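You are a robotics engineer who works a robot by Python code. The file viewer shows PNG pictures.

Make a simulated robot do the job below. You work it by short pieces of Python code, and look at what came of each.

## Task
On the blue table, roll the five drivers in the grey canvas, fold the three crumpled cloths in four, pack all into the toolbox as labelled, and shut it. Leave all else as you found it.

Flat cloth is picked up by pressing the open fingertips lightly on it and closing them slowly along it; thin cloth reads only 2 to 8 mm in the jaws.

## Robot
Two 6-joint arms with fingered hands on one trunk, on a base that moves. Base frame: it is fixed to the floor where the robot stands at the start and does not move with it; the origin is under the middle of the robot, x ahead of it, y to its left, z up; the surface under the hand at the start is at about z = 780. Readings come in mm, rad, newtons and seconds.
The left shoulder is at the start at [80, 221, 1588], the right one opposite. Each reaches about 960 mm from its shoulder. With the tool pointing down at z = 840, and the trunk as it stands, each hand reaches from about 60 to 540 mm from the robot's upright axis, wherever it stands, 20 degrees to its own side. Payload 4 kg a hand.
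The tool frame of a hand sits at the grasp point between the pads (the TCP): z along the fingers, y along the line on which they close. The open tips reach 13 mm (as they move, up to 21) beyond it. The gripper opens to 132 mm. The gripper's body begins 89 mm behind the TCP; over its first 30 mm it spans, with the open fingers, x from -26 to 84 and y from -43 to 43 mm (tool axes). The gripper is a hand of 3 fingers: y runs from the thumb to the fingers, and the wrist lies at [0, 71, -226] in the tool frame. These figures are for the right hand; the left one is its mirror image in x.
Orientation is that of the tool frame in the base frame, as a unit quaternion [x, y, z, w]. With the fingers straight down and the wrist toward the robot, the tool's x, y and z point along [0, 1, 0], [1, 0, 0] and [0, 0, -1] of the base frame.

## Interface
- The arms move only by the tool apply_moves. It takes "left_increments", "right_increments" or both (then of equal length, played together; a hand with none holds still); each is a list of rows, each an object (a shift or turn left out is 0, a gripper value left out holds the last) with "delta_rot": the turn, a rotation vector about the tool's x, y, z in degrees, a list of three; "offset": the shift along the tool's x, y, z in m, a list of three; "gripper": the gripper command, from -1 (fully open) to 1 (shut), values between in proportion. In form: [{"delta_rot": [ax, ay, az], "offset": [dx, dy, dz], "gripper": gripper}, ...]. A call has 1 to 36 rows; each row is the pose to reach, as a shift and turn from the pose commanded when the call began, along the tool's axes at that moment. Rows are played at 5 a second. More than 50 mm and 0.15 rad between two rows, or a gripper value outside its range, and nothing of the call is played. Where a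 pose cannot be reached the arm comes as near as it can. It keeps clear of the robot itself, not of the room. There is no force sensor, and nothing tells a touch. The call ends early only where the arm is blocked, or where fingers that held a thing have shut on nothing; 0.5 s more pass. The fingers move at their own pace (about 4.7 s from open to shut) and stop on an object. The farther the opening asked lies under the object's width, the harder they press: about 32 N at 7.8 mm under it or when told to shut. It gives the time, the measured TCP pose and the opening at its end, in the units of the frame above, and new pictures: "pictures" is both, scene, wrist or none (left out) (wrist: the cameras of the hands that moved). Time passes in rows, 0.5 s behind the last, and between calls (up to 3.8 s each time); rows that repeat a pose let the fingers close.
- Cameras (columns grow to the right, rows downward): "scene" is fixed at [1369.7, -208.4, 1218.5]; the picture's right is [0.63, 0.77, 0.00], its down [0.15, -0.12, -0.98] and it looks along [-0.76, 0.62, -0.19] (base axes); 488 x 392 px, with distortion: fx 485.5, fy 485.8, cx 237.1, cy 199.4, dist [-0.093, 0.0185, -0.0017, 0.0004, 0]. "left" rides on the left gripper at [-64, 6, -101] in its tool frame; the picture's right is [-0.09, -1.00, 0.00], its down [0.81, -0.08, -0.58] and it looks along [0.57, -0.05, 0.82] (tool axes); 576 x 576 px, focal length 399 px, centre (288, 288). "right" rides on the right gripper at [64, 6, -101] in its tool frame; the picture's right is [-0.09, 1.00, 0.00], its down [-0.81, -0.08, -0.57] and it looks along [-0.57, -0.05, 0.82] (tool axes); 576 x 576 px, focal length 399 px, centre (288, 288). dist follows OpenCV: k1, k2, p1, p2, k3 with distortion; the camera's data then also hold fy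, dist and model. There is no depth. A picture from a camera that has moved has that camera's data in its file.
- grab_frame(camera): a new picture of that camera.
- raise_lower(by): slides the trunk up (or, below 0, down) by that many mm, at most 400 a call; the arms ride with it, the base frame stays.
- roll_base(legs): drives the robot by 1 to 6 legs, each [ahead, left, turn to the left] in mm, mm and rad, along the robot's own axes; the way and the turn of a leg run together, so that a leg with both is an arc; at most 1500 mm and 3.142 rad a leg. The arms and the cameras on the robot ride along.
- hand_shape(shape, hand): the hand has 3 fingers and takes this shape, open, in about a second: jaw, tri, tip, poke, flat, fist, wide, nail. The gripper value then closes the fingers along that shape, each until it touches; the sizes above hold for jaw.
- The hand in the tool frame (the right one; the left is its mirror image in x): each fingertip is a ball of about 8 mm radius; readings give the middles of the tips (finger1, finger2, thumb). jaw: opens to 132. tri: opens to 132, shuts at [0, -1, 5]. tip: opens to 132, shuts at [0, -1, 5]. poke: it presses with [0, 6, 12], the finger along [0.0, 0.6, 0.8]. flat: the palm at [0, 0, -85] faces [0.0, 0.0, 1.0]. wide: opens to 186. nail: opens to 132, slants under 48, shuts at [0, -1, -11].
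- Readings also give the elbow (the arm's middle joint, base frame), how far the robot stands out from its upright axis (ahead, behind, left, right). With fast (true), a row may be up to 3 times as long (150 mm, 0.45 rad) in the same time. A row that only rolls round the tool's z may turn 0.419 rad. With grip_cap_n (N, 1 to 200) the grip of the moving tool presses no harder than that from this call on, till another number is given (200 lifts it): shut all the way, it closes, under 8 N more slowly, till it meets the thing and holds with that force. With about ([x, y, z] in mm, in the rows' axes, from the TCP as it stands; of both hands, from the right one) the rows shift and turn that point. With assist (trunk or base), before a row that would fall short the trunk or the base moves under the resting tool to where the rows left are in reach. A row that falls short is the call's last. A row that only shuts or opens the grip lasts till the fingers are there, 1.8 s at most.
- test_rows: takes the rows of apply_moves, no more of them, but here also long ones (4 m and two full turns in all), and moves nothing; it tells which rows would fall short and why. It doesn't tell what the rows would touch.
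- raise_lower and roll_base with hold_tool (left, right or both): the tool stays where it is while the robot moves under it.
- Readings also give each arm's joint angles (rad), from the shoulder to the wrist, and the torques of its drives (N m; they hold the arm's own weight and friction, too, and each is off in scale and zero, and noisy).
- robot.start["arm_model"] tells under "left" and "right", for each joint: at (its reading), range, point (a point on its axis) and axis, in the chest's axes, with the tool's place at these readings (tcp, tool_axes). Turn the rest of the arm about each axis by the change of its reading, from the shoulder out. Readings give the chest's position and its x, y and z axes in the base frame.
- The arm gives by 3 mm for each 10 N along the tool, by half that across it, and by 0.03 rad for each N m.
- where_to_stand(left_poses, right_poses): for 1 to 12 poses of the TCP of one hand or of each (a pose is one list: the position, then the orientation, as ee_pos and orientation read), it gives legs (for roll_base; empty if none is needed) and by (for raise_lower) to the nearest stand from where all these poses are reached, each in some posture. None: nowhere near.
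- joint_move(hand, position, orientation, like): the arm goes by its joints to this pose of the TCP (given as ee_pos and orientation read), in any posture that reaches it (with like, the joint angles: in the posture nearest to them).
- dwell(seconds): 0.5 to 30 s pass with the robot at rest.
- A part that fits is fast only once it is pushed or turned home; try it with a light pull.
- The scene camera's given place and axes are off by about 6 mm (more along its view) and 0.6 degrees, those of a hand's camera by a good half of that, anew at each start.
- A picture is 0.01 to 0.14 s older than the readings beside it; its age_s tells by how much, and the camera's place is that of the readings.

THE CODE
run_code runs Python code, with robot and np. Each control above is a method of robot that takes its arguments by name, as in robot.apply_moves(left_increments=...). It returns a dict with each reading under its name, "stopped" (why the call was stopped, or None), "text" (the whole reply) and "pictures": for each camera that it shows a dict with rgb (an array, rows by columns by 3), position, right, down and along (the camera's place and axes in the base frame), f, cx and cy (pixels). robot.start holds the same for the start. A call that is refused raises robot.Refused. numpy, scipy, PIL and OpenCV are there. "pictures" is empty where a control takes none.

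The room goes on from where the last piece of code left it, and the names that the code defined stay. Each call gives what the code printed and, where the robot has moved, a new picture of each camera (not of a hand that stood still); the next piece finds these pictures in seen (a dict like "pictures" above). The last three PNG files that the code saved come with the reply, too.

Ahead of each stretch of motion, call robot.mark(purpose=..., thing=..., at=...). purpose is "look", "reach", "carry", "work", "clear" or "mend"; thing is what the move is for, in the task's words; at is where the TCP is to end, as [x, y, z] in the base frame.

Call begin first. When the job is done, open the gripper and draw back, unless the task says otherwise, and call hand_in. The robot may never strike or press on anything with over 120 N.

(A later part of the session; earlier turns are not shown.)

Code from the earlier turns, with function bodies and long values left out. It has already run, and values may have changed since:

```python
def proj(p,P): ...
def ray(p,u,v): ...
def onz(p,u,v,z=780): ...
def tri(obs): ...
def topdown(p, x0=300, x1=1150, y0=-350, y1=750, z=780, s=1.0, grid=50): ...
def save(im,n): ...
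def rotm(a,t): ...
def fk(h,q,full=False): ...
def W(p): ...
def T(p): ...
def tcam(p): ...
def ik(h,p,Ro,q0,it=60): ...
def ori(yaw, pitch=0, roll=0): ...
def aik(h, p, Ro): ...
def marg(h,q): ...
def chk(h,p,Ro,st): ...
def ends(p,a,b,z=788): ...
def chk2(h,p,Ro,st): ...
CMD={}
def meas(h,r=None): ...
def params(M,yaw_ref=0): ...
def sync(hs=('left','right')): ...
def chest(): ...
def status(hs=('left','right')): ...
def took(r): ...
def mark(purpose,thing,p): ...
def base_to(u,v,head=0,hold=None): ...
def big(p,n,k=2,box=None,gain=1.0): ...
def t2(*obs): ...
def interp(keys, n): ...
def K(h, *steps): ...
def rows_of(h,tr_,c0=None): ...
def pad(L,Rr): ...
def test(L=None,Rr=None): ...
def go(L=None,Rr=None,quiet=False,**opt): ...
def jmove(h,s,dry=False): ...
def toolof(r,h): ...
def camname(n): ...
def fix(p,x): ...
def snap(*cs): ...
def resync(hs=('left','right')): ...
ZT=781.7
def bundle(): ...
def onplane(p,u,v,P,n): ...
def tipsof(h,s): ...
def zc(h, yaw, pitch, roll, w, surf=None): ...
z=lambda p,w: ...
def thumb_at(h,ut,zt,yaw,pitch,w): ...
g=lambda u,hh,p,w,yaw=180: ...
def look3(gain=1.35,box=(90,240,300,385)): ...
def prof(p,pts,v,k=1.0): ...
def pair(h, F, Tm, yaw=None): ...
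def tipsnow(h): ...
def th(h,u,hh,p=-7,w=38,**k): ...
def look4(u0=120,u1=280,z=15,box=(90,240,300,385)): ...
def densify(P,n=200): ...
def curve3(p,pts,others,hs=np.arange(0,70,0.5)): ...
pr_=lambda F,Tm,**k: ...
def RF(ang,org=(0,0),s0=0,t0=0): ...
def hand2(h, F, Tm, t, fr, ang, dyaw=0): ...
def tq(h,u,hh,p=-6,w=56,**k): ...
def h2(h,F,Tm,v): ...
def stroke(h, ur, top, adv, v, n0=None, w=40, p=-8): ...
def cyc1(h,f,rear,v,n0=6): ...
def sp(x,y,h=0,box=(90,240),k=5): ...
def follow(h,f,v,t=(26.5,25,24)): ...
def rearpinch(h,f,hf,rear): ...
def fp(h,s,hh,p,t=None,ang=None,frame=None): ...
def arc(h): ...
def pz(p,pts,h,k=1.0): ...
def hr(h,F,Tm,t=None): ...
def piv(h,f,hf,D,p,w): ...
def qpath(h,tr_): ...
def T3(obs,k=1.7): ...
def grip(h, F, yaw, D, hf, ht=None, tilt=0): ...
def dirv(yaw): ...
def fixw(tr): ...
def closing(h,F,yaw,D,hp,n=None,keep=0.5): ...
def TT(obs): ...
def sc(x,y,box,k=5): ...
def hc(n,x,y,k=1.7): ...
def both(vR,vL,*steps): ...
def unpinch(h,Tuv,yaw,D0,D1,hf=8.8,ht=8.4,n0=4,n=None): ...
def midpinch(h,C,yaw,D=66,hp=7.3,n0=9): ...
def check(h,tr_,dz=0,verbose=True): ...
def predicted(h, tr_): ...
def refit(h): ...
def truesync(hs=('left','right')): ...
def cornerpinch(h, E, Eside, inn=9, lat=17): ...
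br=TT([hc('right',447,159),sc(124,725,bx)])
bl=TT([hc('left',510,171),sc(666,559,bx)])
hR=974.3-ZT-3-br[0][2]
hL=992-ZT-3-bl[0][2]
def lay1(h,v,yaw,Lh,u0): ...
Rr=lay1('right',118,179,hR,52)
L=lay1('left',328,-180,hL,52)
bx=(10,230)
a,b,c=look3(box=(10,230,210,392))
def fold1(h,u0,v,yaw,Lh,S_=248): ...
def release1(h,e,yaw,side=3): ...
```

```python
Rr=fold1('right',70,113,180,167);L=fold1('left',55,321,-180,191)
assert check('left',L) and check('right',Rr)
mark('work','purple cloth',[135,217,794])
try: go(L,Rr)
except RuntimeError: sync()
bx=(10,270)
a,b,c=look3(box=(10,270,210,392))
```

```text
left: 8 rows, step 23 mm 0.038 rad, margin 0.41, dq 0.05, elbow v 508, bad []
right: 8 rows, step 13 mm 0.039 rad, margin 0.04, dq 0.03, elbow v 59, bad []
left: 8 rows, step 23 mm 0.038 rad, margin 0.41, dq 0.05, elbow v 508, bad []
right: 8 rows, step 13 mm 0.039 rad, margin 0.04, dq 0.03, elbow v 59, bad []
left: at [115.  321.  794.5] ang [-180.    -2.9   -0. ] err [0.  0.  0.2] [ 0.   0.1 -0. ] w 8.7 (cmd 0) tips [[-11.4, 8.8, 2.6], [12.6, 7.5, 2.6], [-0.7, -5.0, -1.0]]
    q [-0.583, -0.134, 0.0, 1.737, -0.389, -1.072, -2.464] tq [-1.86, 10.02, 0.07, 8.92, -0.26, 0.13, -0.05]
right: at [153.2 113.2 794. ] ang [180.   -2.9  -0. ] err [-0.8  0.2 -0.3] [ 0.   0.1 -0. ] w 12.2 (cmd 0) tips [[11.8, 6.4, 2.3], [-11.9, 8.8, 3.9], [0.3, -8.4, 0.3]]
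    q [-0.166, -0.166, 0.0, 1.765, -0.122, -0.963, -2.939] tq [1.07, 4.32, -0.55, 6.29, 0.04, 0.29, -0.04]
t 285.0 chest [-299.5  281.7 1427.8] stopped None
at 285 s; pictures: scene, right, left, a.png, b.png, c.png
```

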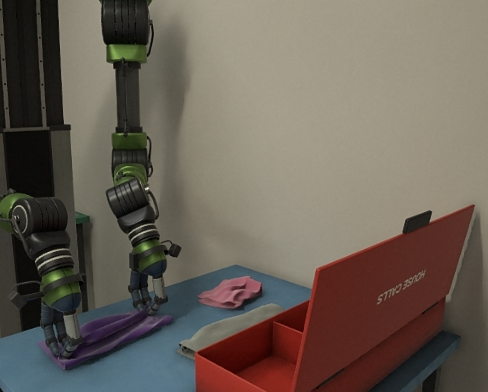

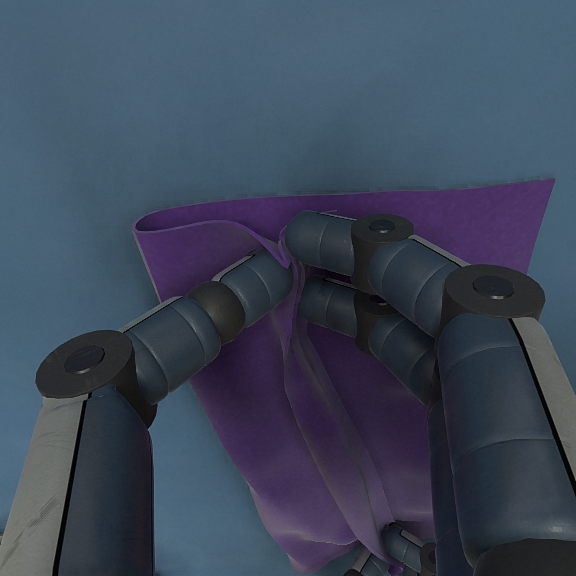

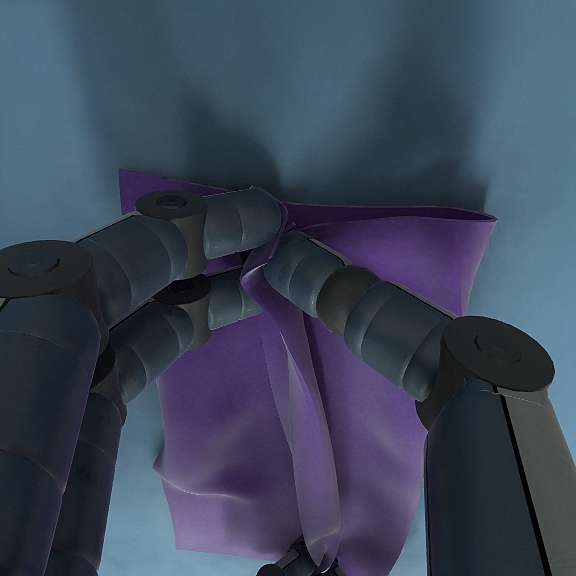

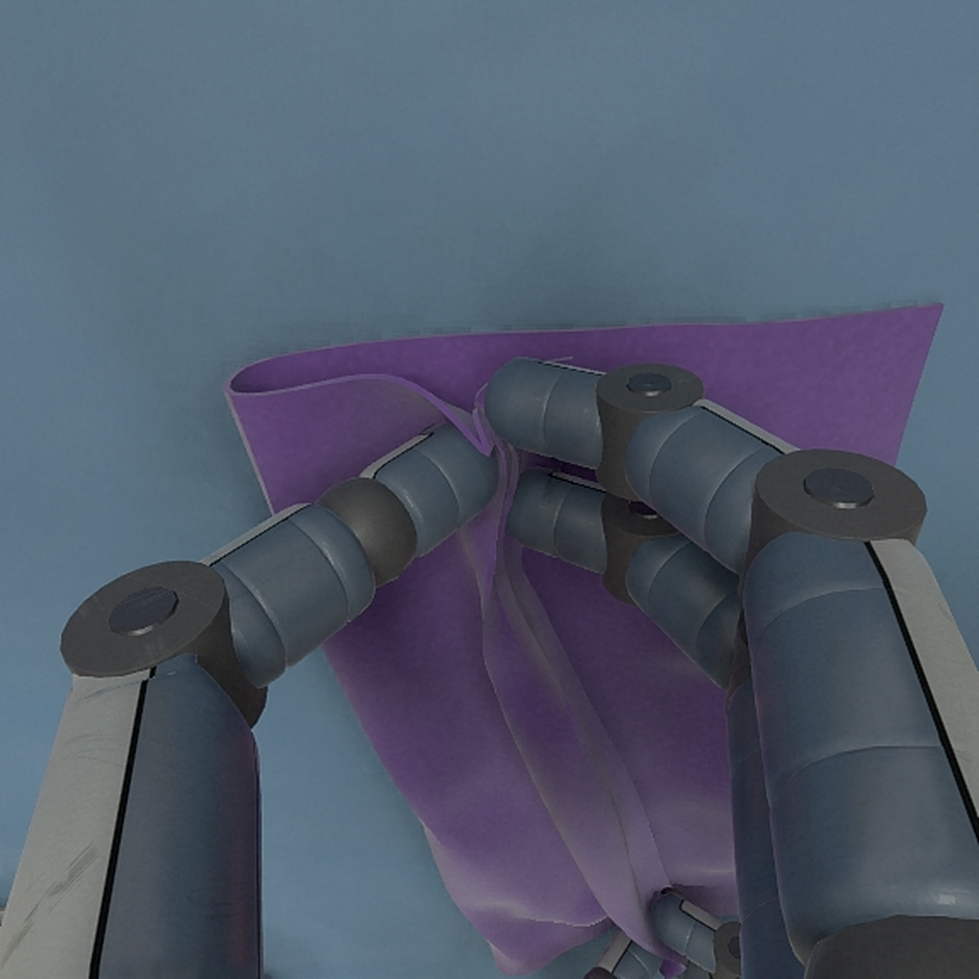

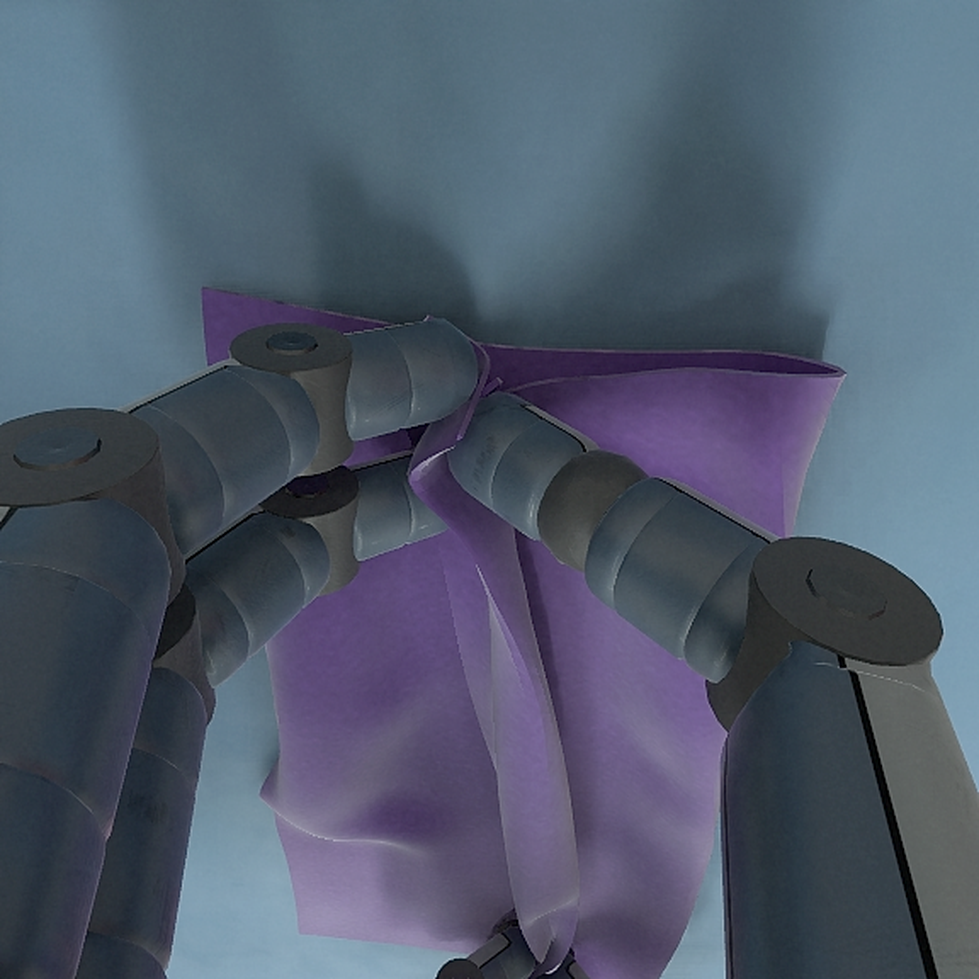

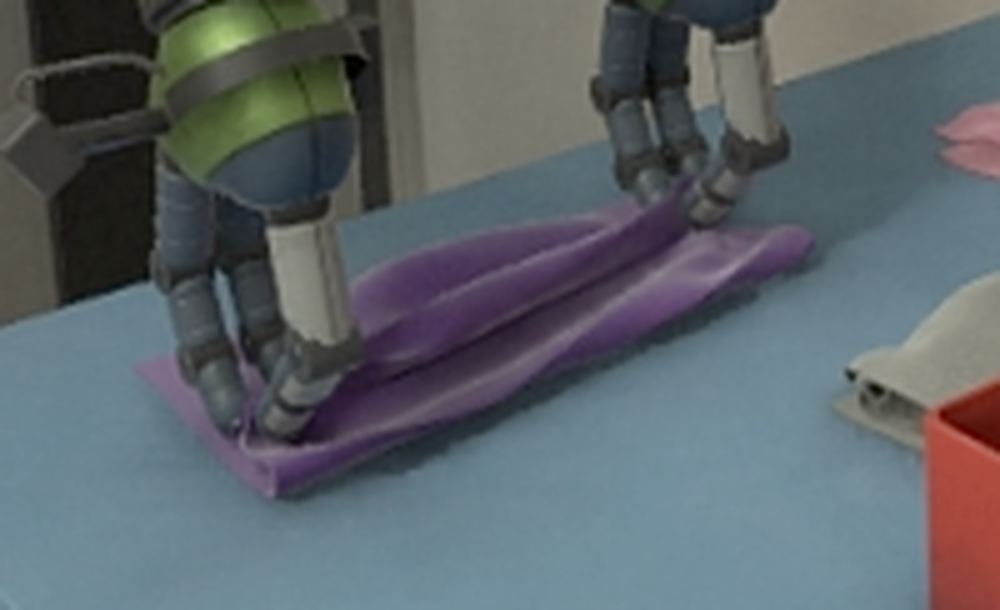

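```python
Rr=release1('right',81,178); L=release1('left',57,-180)
print(check('right',Rr),check('left',L))
print(Rr[-1],L[-1])
a,b,c=look3()
```

```text
right: 17 rows, step 3 mm 0.016 rad, margin 0.08, dq 0.02, elbow v 56, bad []
left: 11 rows, step 3 mm 0.005 rad, margin 0.53, dq 0.01, elbow v 523, bad []
True True
[117.7 111.3 794.6 178.   -0.9   0.   71.8] [  90.7  324.   794.6 -180.    -1.3    0.    47.8]
at 285 s; pictures: a.png, b.png, c.png
```

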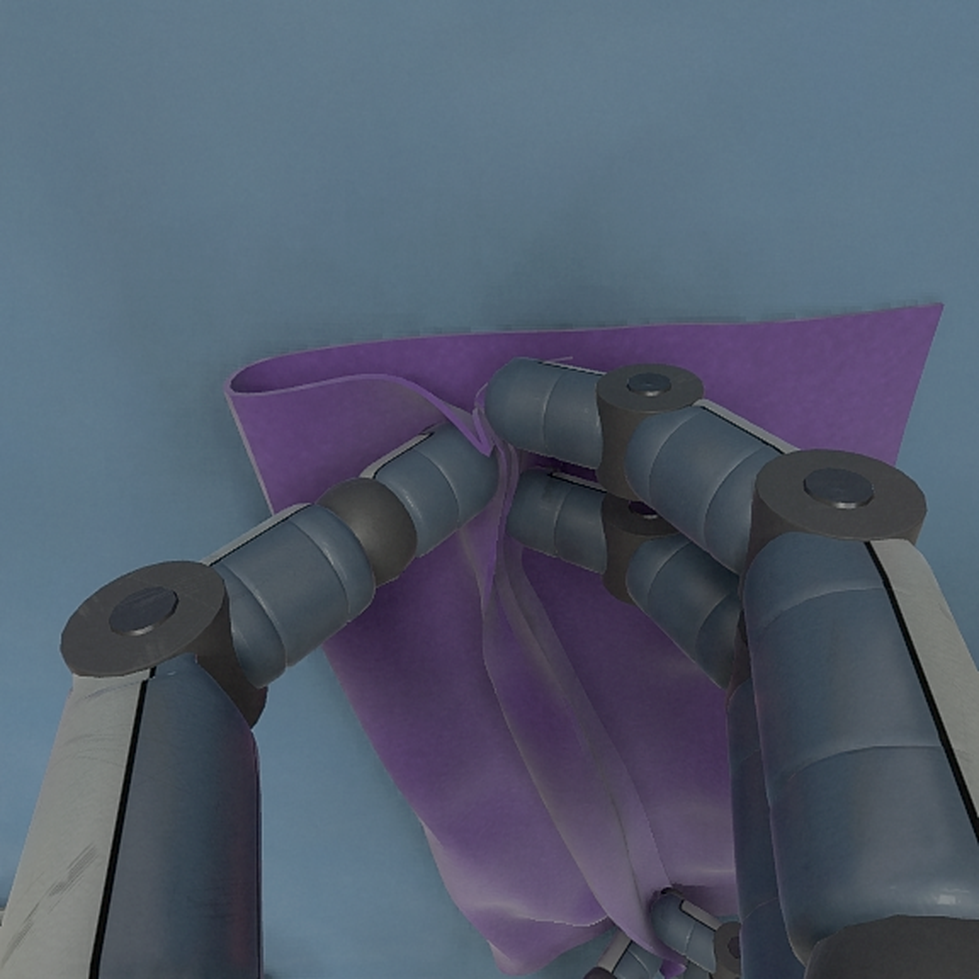

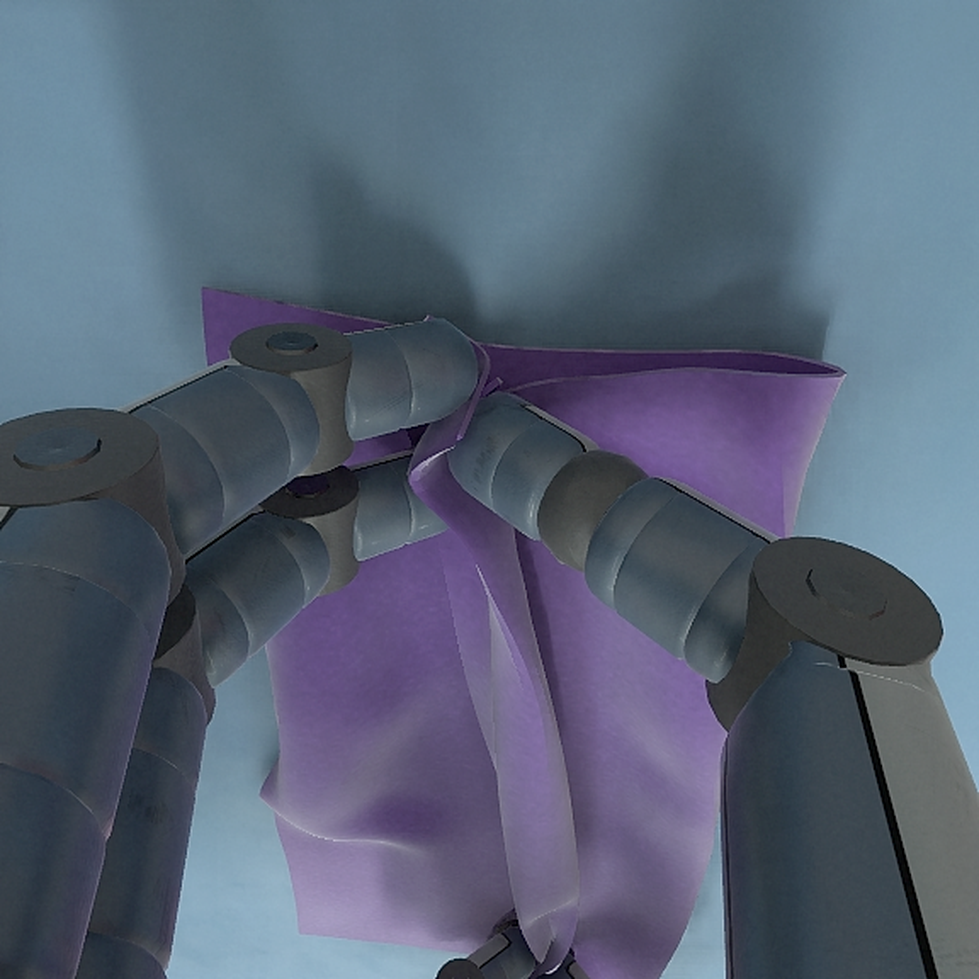

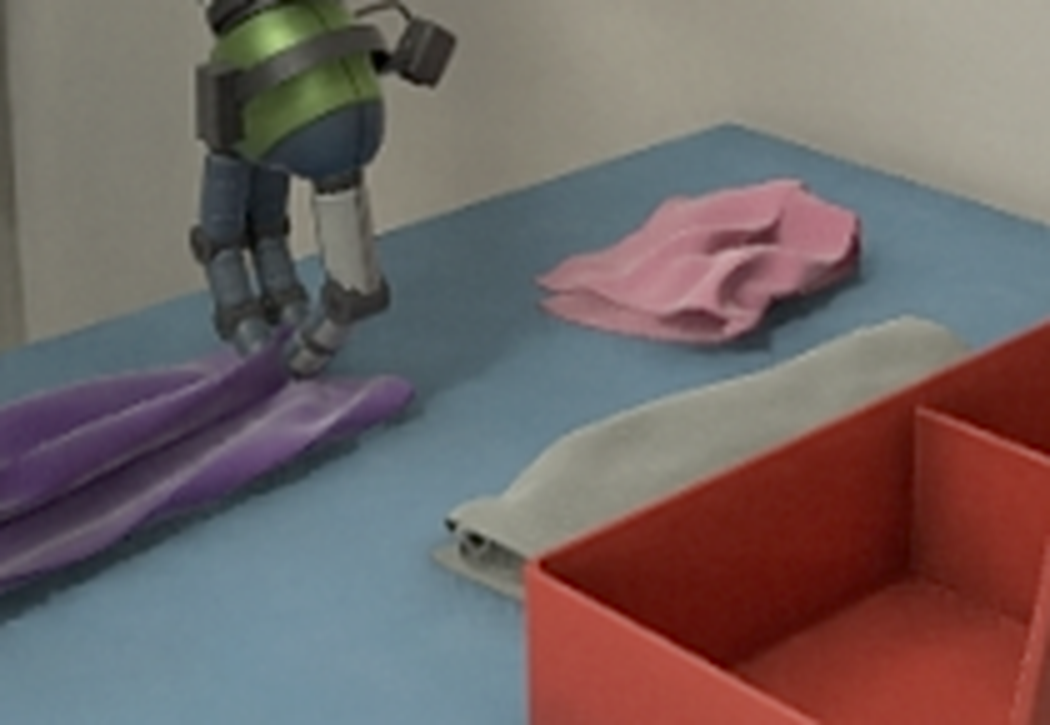

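```python
mark('work','purple cloth',Rr[-1])
go(L,Rr)
a,b,c=look3(box=(40,240,250,385))
```

```text
left: 17 rows, step 3 mm 0.005 rad, margin 0.53, dq 0.01, elbow v 523, bad []
right: 17 rows, step 3 mm 0.016 rad, margin 0.08, dq 0.02, elbow v 56, bad []
left: at [ 91.5 323.8 796.5] ang [-180.    -1.    -0.1] err [ 0.8 -0.2  1.9] [ 0.   0.3 -0.1] w 47.6 (cmd 48) tips [[-11.8, 31.8, 5.3], [11.7, 31.4, 5.2], [-0.4, -33.3, 4.3]]
    q [-0.628, -0.206, 0.0, 1.803, -0.438, -1.058, -2.402] tq [-2.38, 5.0, 0.37, 6.67, 0.12, -0.44, -0.02]
right: at [117.2 111.6 795.3] ang [178.2  -0.7  -0.2] err [-0.5  0.4  0.7] [ 0.2  0.2 -0.2] w 73.8 (cmd 72) tips [[11.6, 44.4, 4.8], [-11.6, 44.1, 4.7], [-0.5, -46.8, 3.8]]
    q [-0.197, -0.279, 0.0, 1.859, -0.185, -0.918, -2.852] tq [0.9, 3.9, -0.51, 6.54, -0.11, 0.15, -0.2]
t 288.5 chest [-300.2  281.6 1427.7] stopped None
at 289 s; pictures: scene, right, left, a.png, b.png, c.png
```

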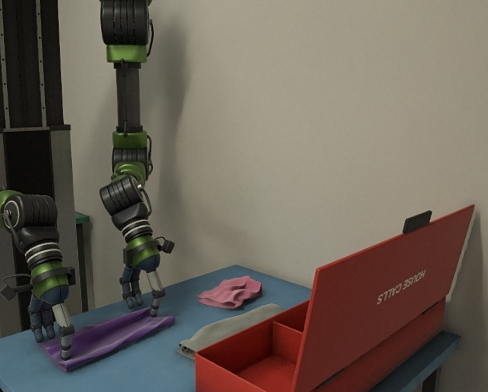

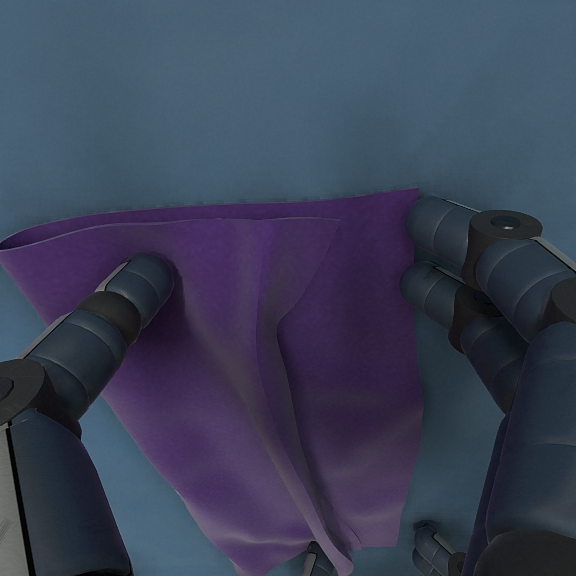

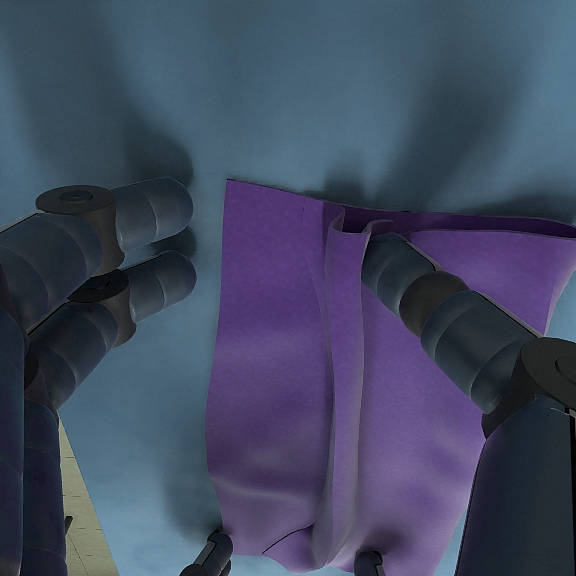

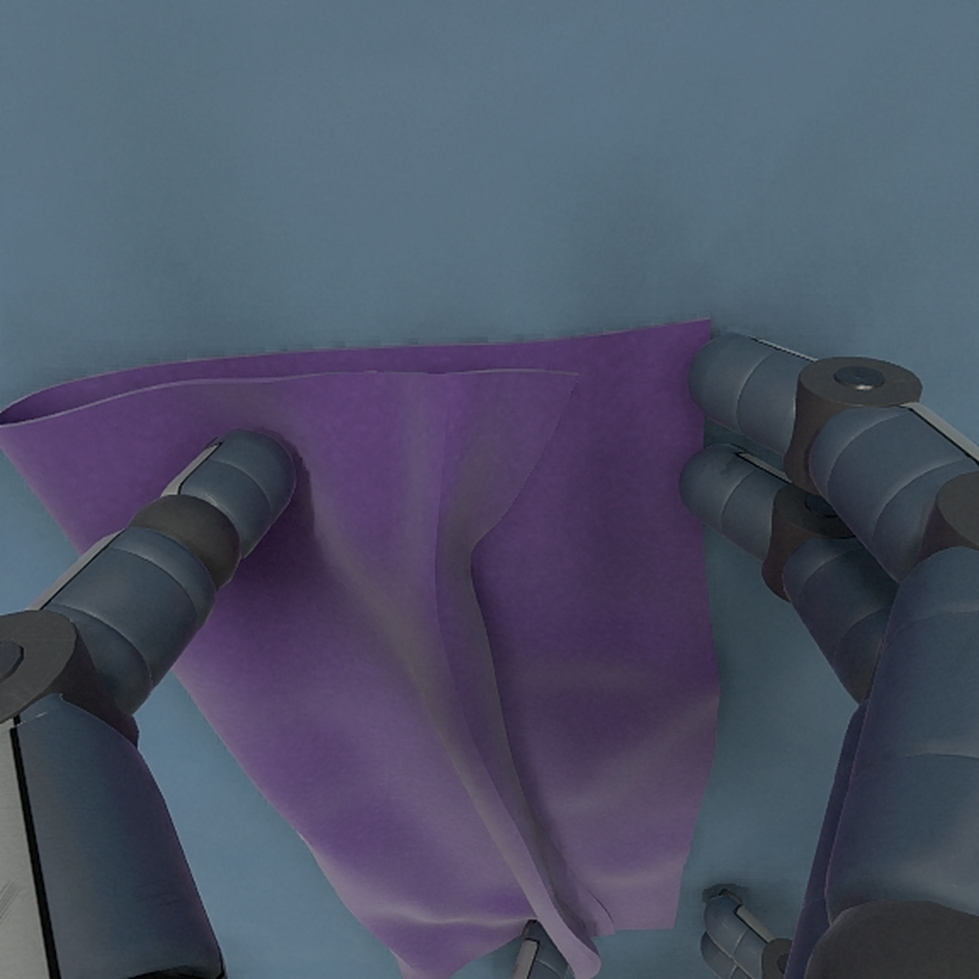

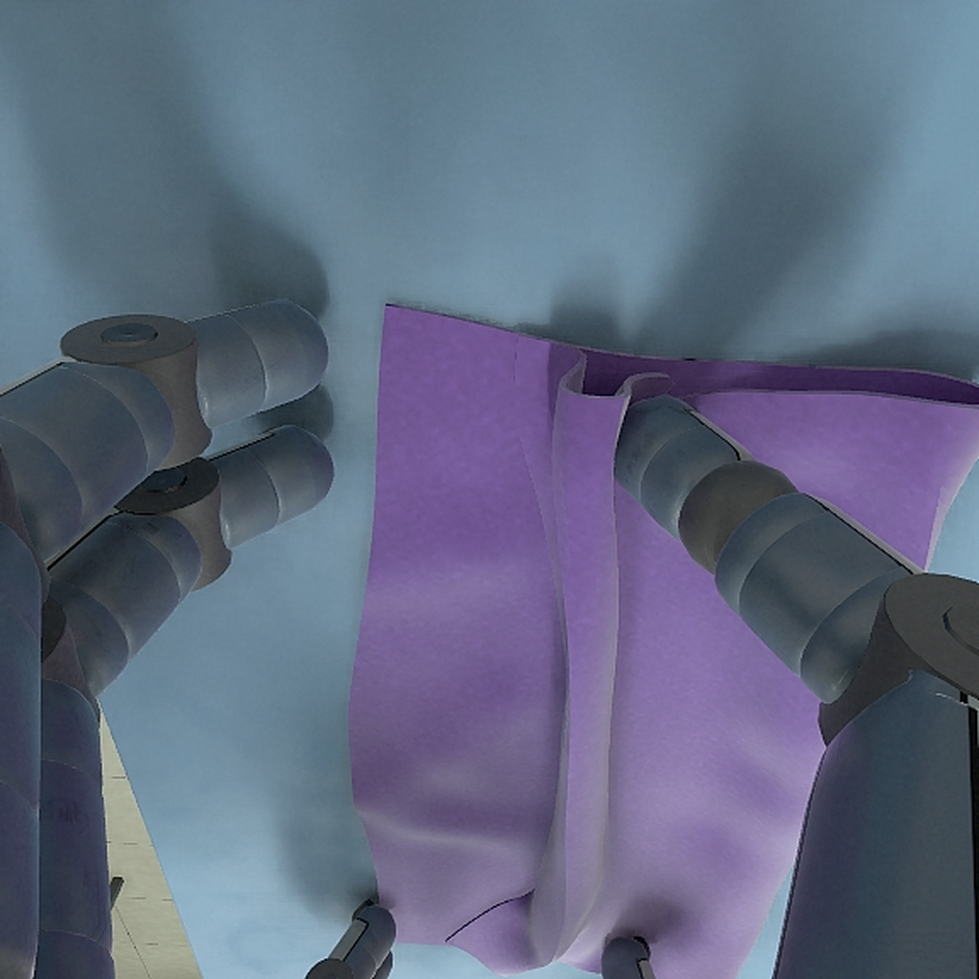

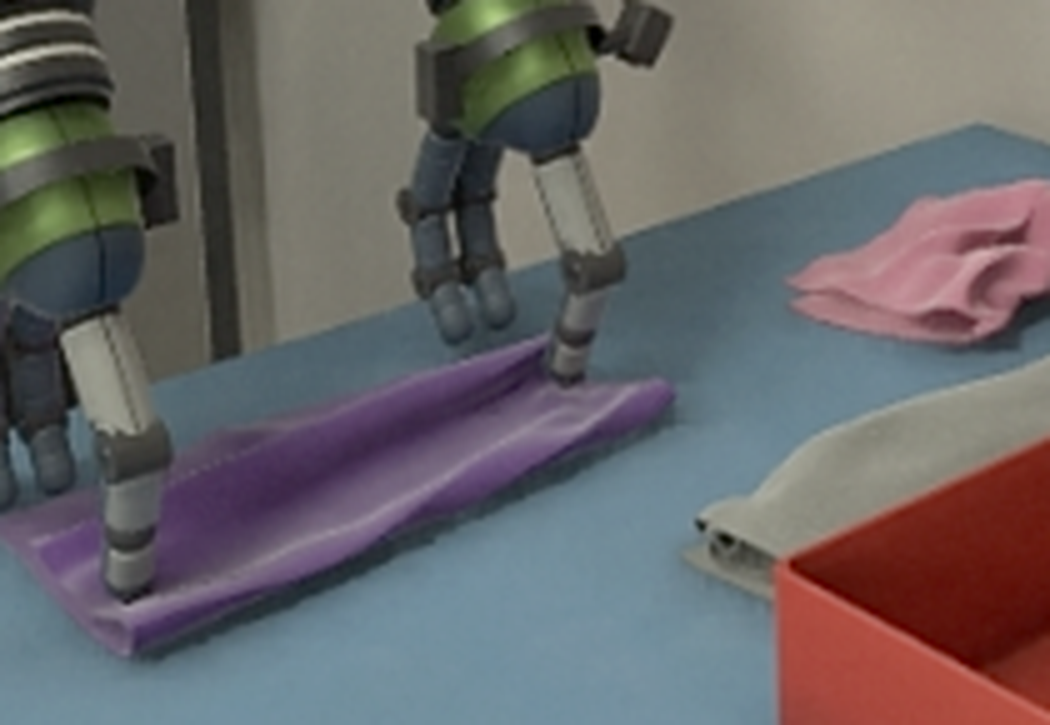

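```python
print('right: lower corner',pz(a,[(711,319),(718,690),(677,928)],1,1.7))
print('right: top corner',pz(a,[(578,373),(530,480),(472,550),(500,700),(550,860)],3,1.7), pz(a,[(578,373),(472,550)],10,1.7))
print('right: fold',pz(a,[(0,420),(180,660),(300,840),(400,970)],5,1.7))
print('left: lower',pz(b,[(386,305),(352,710),(357,805),(380,940)],1,1.7))
print('left: top edge',pz(b,[(517,339),(515,400),(540,520),(565,680),(448,940),(530,892)],3,1.7))
print('left: ridge',pz(b,[(570,392),(622,396),(590,700)],20,1.7))
print('left: fold',pz(b,[(978,395),(930,565),(820,745),(755,975)],5,1.7))
big(b,'b.png',3,(280,170,480,400),gain=1.5)
big(a,'a.png',3,(130,170,440,480),gain=1.7)
print(tipsnow('left'),tipsnow('right'))
```

```text
right: lower corner [[76.0, 93.0], [68.0, 197.0], [75.0, 337.0]]
right: top corner [[100.0, 99.0], [111.0, 122.0], [126.0, 138.0], [126.0, 190.0], [119.0, 274.0]] [[101.0, 96.0], [125.0, 133.0]]
right: fold [[208.0, 93.0], [200.0, 161.0], [195.0, 245.0], [184.0, 345.0]]
left: lower [[75.0, 342.0], [67.0, 233.0], [67.0, 188.0], [74.0, 97.0]]
left: top edge [[97.0, 339.0], [98.0, 327.0], [107.0, 301.0], [119.0, 253.0], [99.0, 106.0], [124.0, 146.0]]
left: ridge [[105.0, 338.0], [113.0, 338.0], [121.0, 268.0]]
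left: fold [[178.0, 338.0], [188.0, 299.0], [188.0, 238.0], [216.0, 97.0]]
[[59.6, 335.6, 10.0], [60.0, 312.1, 10.2], [124.7, 324.2, 9.9]] [[72.3, 101.4, 9.4], [73.4, 124.6, 9.4], [163.9, 110.6, 9.2]]
at 289 s; pictures: b.png, a.png
```

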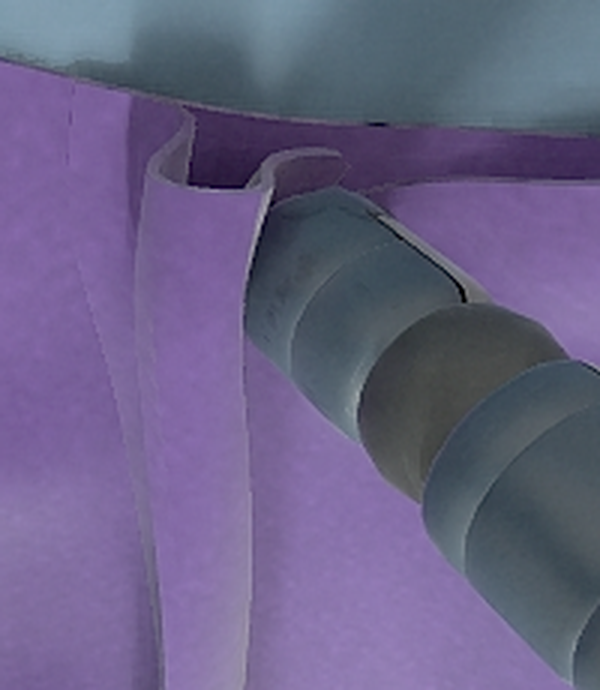

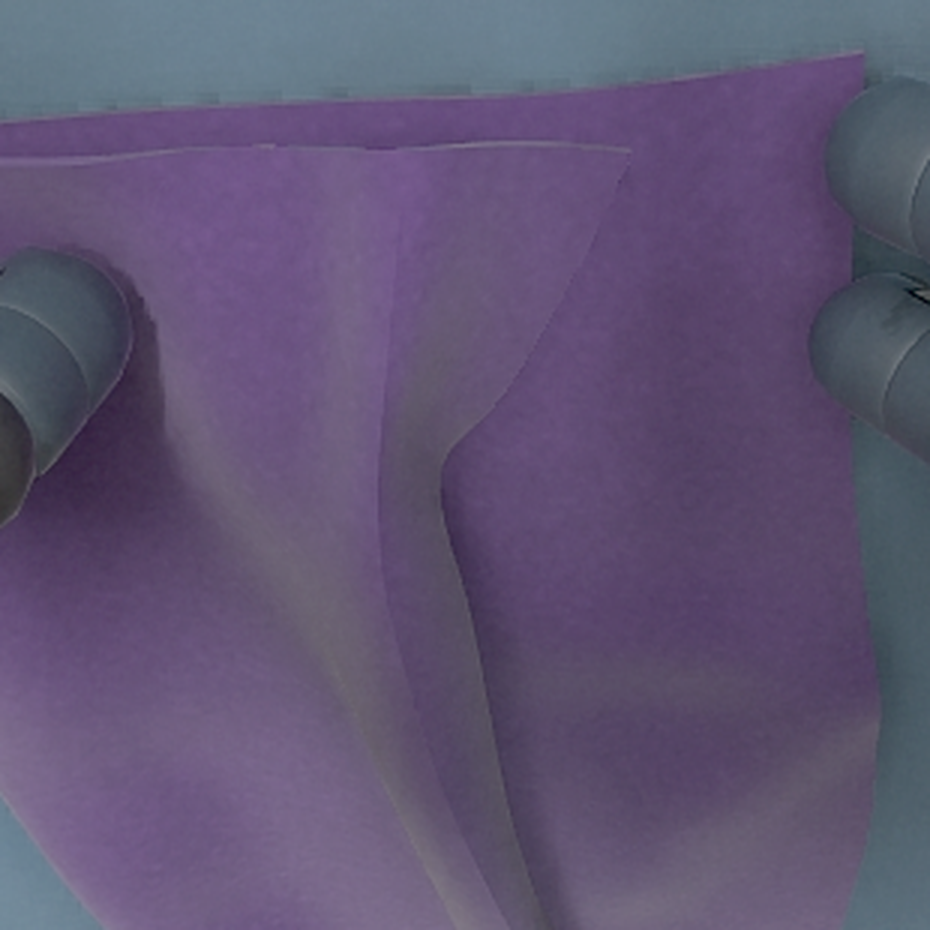

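```python
gl=lambda F,v,D,hf,ht:grip('left',[F,v],-180,D,hf,ht)
gr=lambda F,v,D,hf,ht:grip('right',[F,v],176,D,hf,ht)
L=K('left',(3,gl(78,323,58,15,17)),(5,gl(104,321,36,12,13)),(2,gl(105,321,36,7.8,8.6)),(1,{}),(6,gl(83,325,58,7.9,8.6)),(2,{}))
Rr=K('right',(3,gr(88,108,74,16,21)),(5,gr(112,96,56,14,21)),(2,gr(112,96,56,8.2,15)))
print(check('left',L),check('right',Rr))
mark('work','purple cloth',L[-1])
go(L,Rr)
print(tipsnow('left'),tipsnow('right'))
a,b,c=look3(box=(40,240,250,385))
```

```text
left: 19 rows, step 7 mm 0.017 rad, margin 0.55, dq 0.01, elbow v 522, bad []
right: 10 rows, step 5 mm 0.032 rad, margin 0.17, dq 0.03, elbow v 50, bad []
True True
left: 19 rows, step 7 mm 0.017 rad, margin 0.55, dq 0.01, elbow v 522, bad []
right: 19 rows, step 5 mm 0.032 rad, margin 0.17, dq 0.03, elbow v 50, bad []
left: at [111.5 325.3 794.8] ang [-180.1   -0.3    0. ] err [-0.2  0.3  0.4] [-0.1 -0.   0. ] w 20.6 (cmd 42) tips [[-11.9, 15.3, 4.3], [11.3, 14.6, 3.4], [-0.2, -14.9, 1.6]]
    q [-0.593, -0.171, 0.0, 1.763, -0.429, -1.03, -2.431] tq [-2.92, 8.28, 0.21, 8.94, -0.17, 0.11, 0.03]
right: at [138.7  94.5 798.6] ang [176.    5.7  -0.4] err [-0.2  0.4  1. ] [-0.  -0.2 -0. ] w 40.0 (cmd 40) tips [[12.4, 27.9, 4.8], [-11.3, 27.9, 6.2], [0.2, -29.2, 4.4]]
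    q [-0.15, -0.295, 0.0, 1.854, -0.223, -0.785, -2.829] tq [0.47, 1.85, -0.42, 5.22, -0.01, 0.0, -0.01]
t 293.5 chest [-299.9  281.6 1427.8] stopped None
[[96.2, 337.3, 8.9], [96.8, 314.1, 9.8], [126.4, 325.5, 11.4]] [[110.6, 84.1, 9.3], [112.4, 107.7, 7.9], [168.1, 92.3, 15.5]]
at 293 s; pictures: scene, right, left, a.png, b.png, c.png
```

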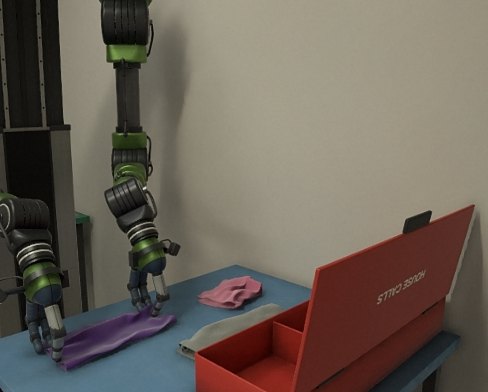

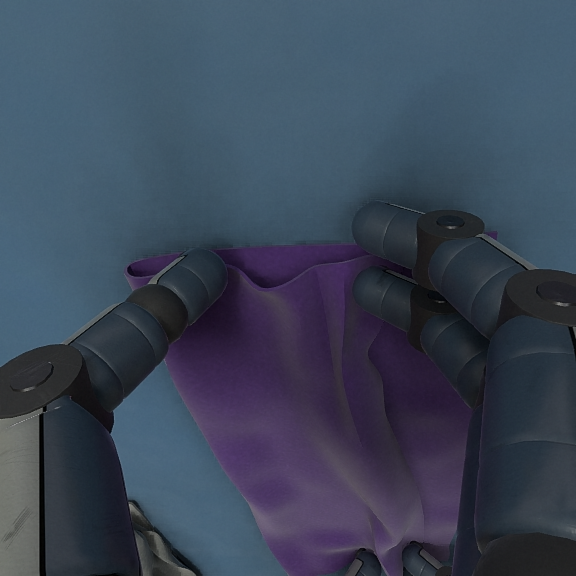

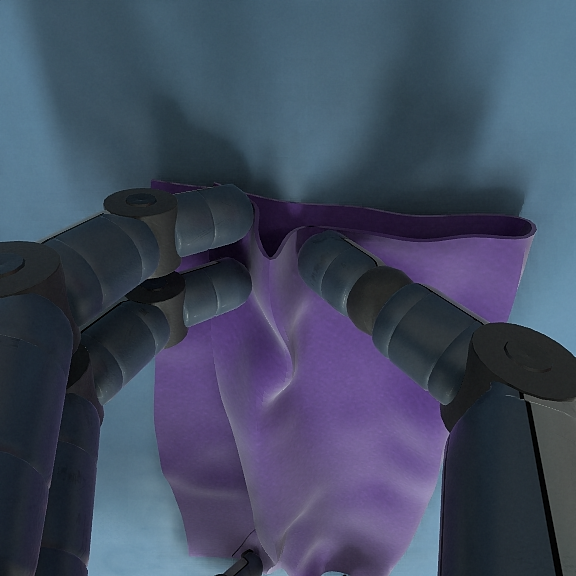

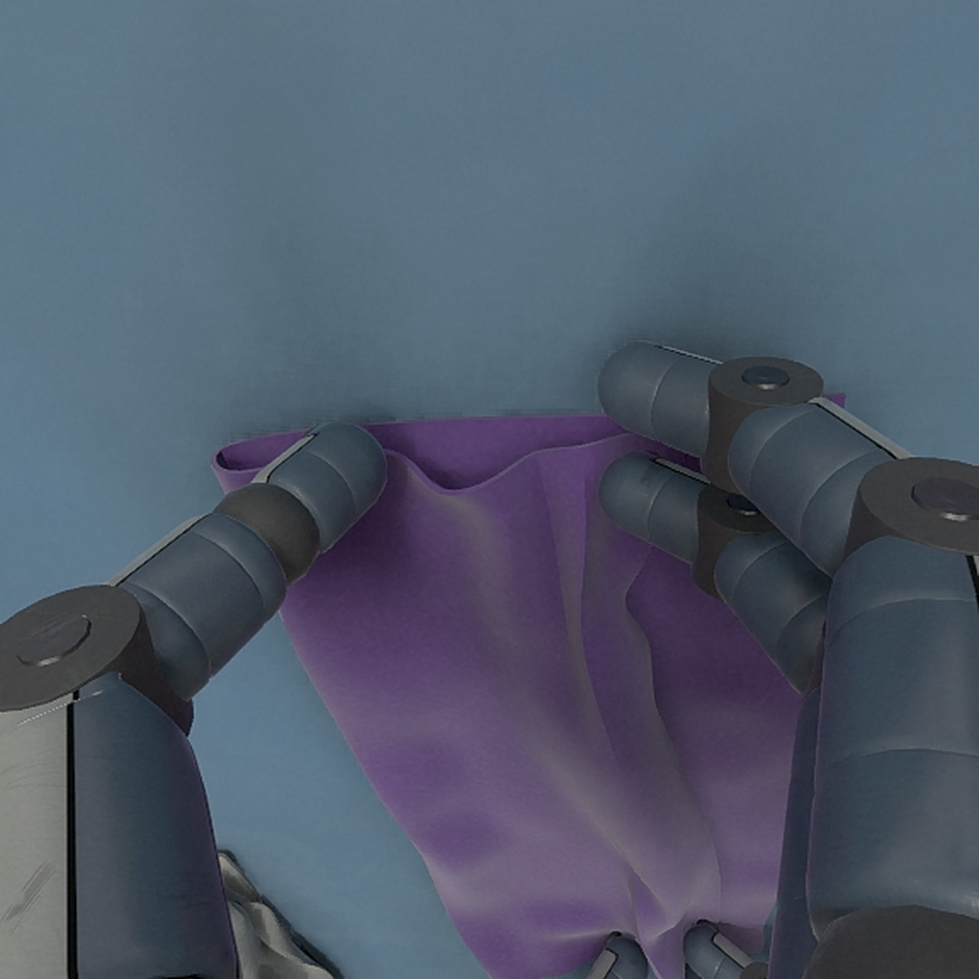

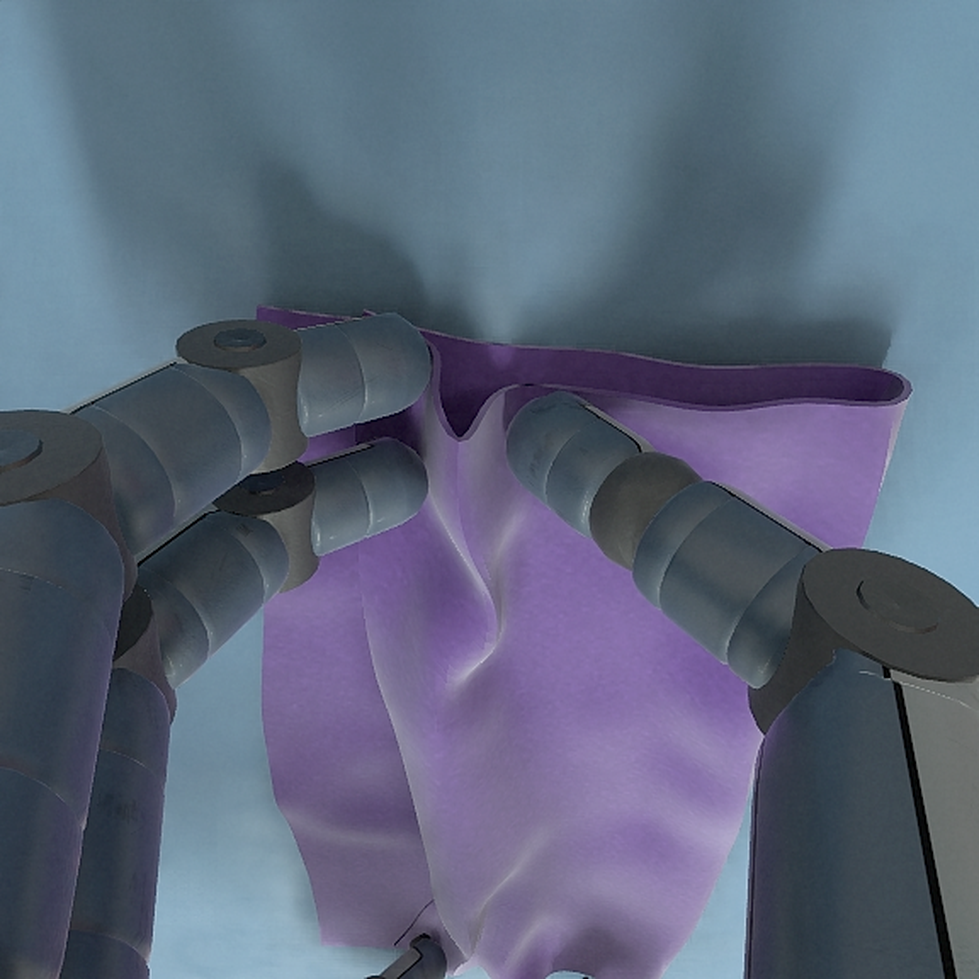

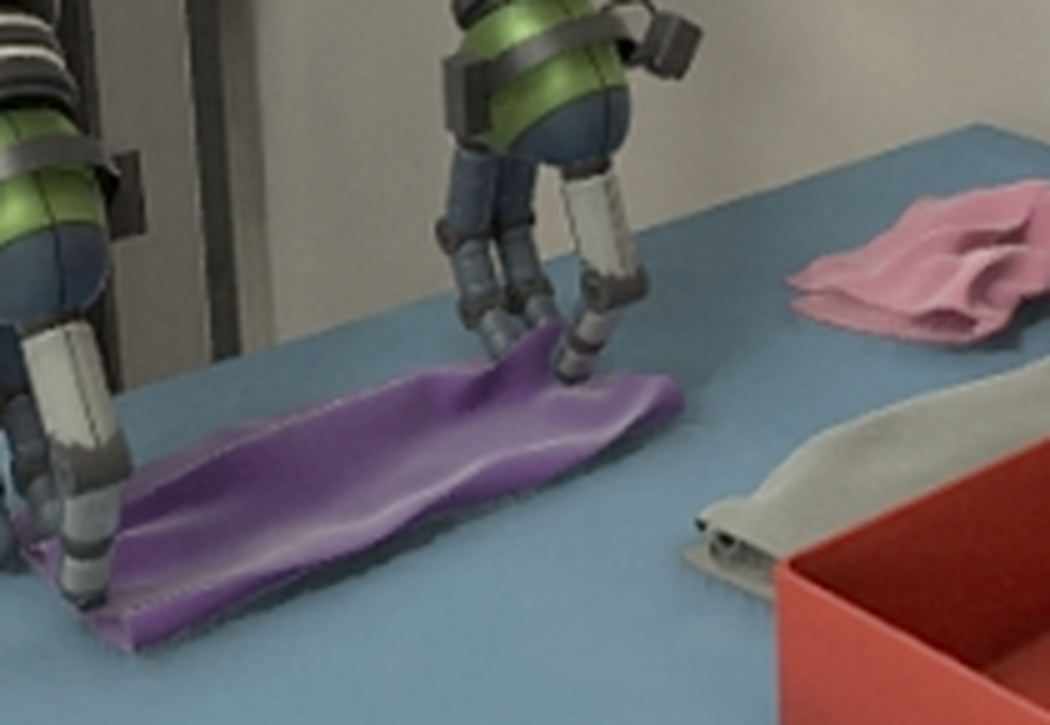

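```python
print('right: lower corner',pz(a,[(845,393),(600,416),(400,422)],1,1.7))
print('right: top edge',pz(a,[(640,433),(655,548),(627,600),(650,660),(690,790),(720,880)],3,1.7))
print('right: fold',pz(a,[(213,462),(280,620),(425,860),(490,975)],5,1.7))
print('left: lower',pz(b,[(258,306),(262,700),(278,805),(322,943)],1,1.7))
print('left: top edge',pz(b,[(362,311),(355,430),(362,600),(405,760),(432,900),(395,943)],3,1.7))
print('left: fold',pz(b,[(910,390),(868,545),(762,745),(745,830),(665,975)],5,1.7))
big(b,'b.png',3,(130,150,400,420),gain=1.5)
big(a,'a.png',3,(200,190,520,500),gain=1.9)
```

```text
right: lower corner [[75.0, 94.0], [120.0, 94.0], [160.0, 91.0]]
right: top edge [[112.0, 98.0], [110.0, 127.0], [117.0, 142.0], [112.0, 163.0], [102.0, 221.0], [92.0, 275.0]]
right: fold [[201.0, 94.0], [203.0, 141.0], [192.0, 261.0], [185.0, 357.0]]
left: lower [[74.0, 342.0], [65.0, 239.0], [65.0, 191.0], [73.0, 99.0]]
left: top edge [[92.0, 343.0], [90.0, 321.0], [91.0, 278.0], [101.0, 220.0], [112.0, 141.0], [100.0, 107.0]]
left: fold [[186.0, 339.0], [192.0, 305.0], [193.0, 238.0], [201.0, 198.0], [202.0, 95.0]]
at 293 s; pictures: b.png, a.png
```

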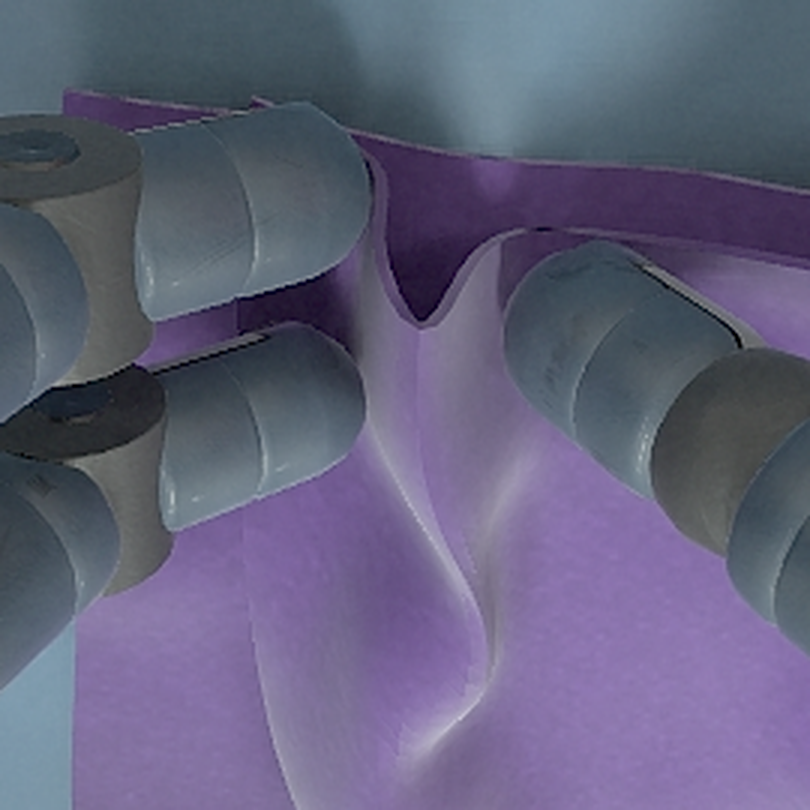

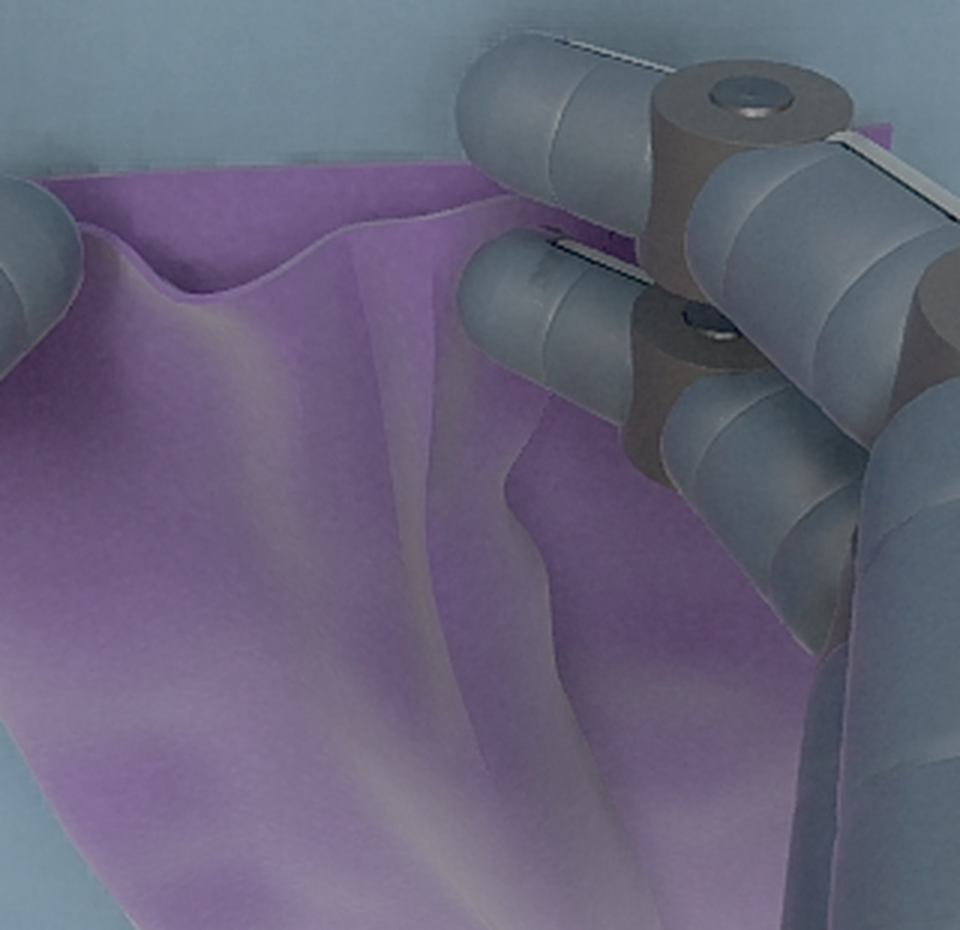

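```python
L=K('left',(3,dict(dz=0.9,du=-1)),(3,{}))
go(L,None)
print(tipsnow('left'),tipsnow('right'))
a,b,c=look3(box=(40,240,250,385))
```

```text
left: 6 rows, step 1 mm 0.000 rad, margin 0.56, dq 0.00, elbow v 514, bad []
left: at [110.9 325.2 795.6] ang [-180.1   -0.2    0. ] err [0.2 0.2 0.3] [-0.1  0.1  0. ] w 19.6 (cmd 42) tips [[-12.1, 16.3, 5.5], [11.7, 16.7, 5.3], [0.3, -17.2, 2.5]]
    q [-0.595, -0.173, 0.0, 1.766, -0.431, -1.031, -2.431] tq [-2.71, 7.81, 0.26, 8.71, -0.15, 0.2, 0.03]
t 294.8 chest [-299.9  281.6 1427.7] stopped None
[[94.6, 337.3, 8.4], [94.1, 313.5, 8.6], [128.0, 324.9, 11.4]] [[110.6, 84.1, 9.3], [112.4, 107.7, 7.9], [168.1, 92.3, 15.5]]
at 295 s; pictures: scene, a.png, b.png, c.png
```

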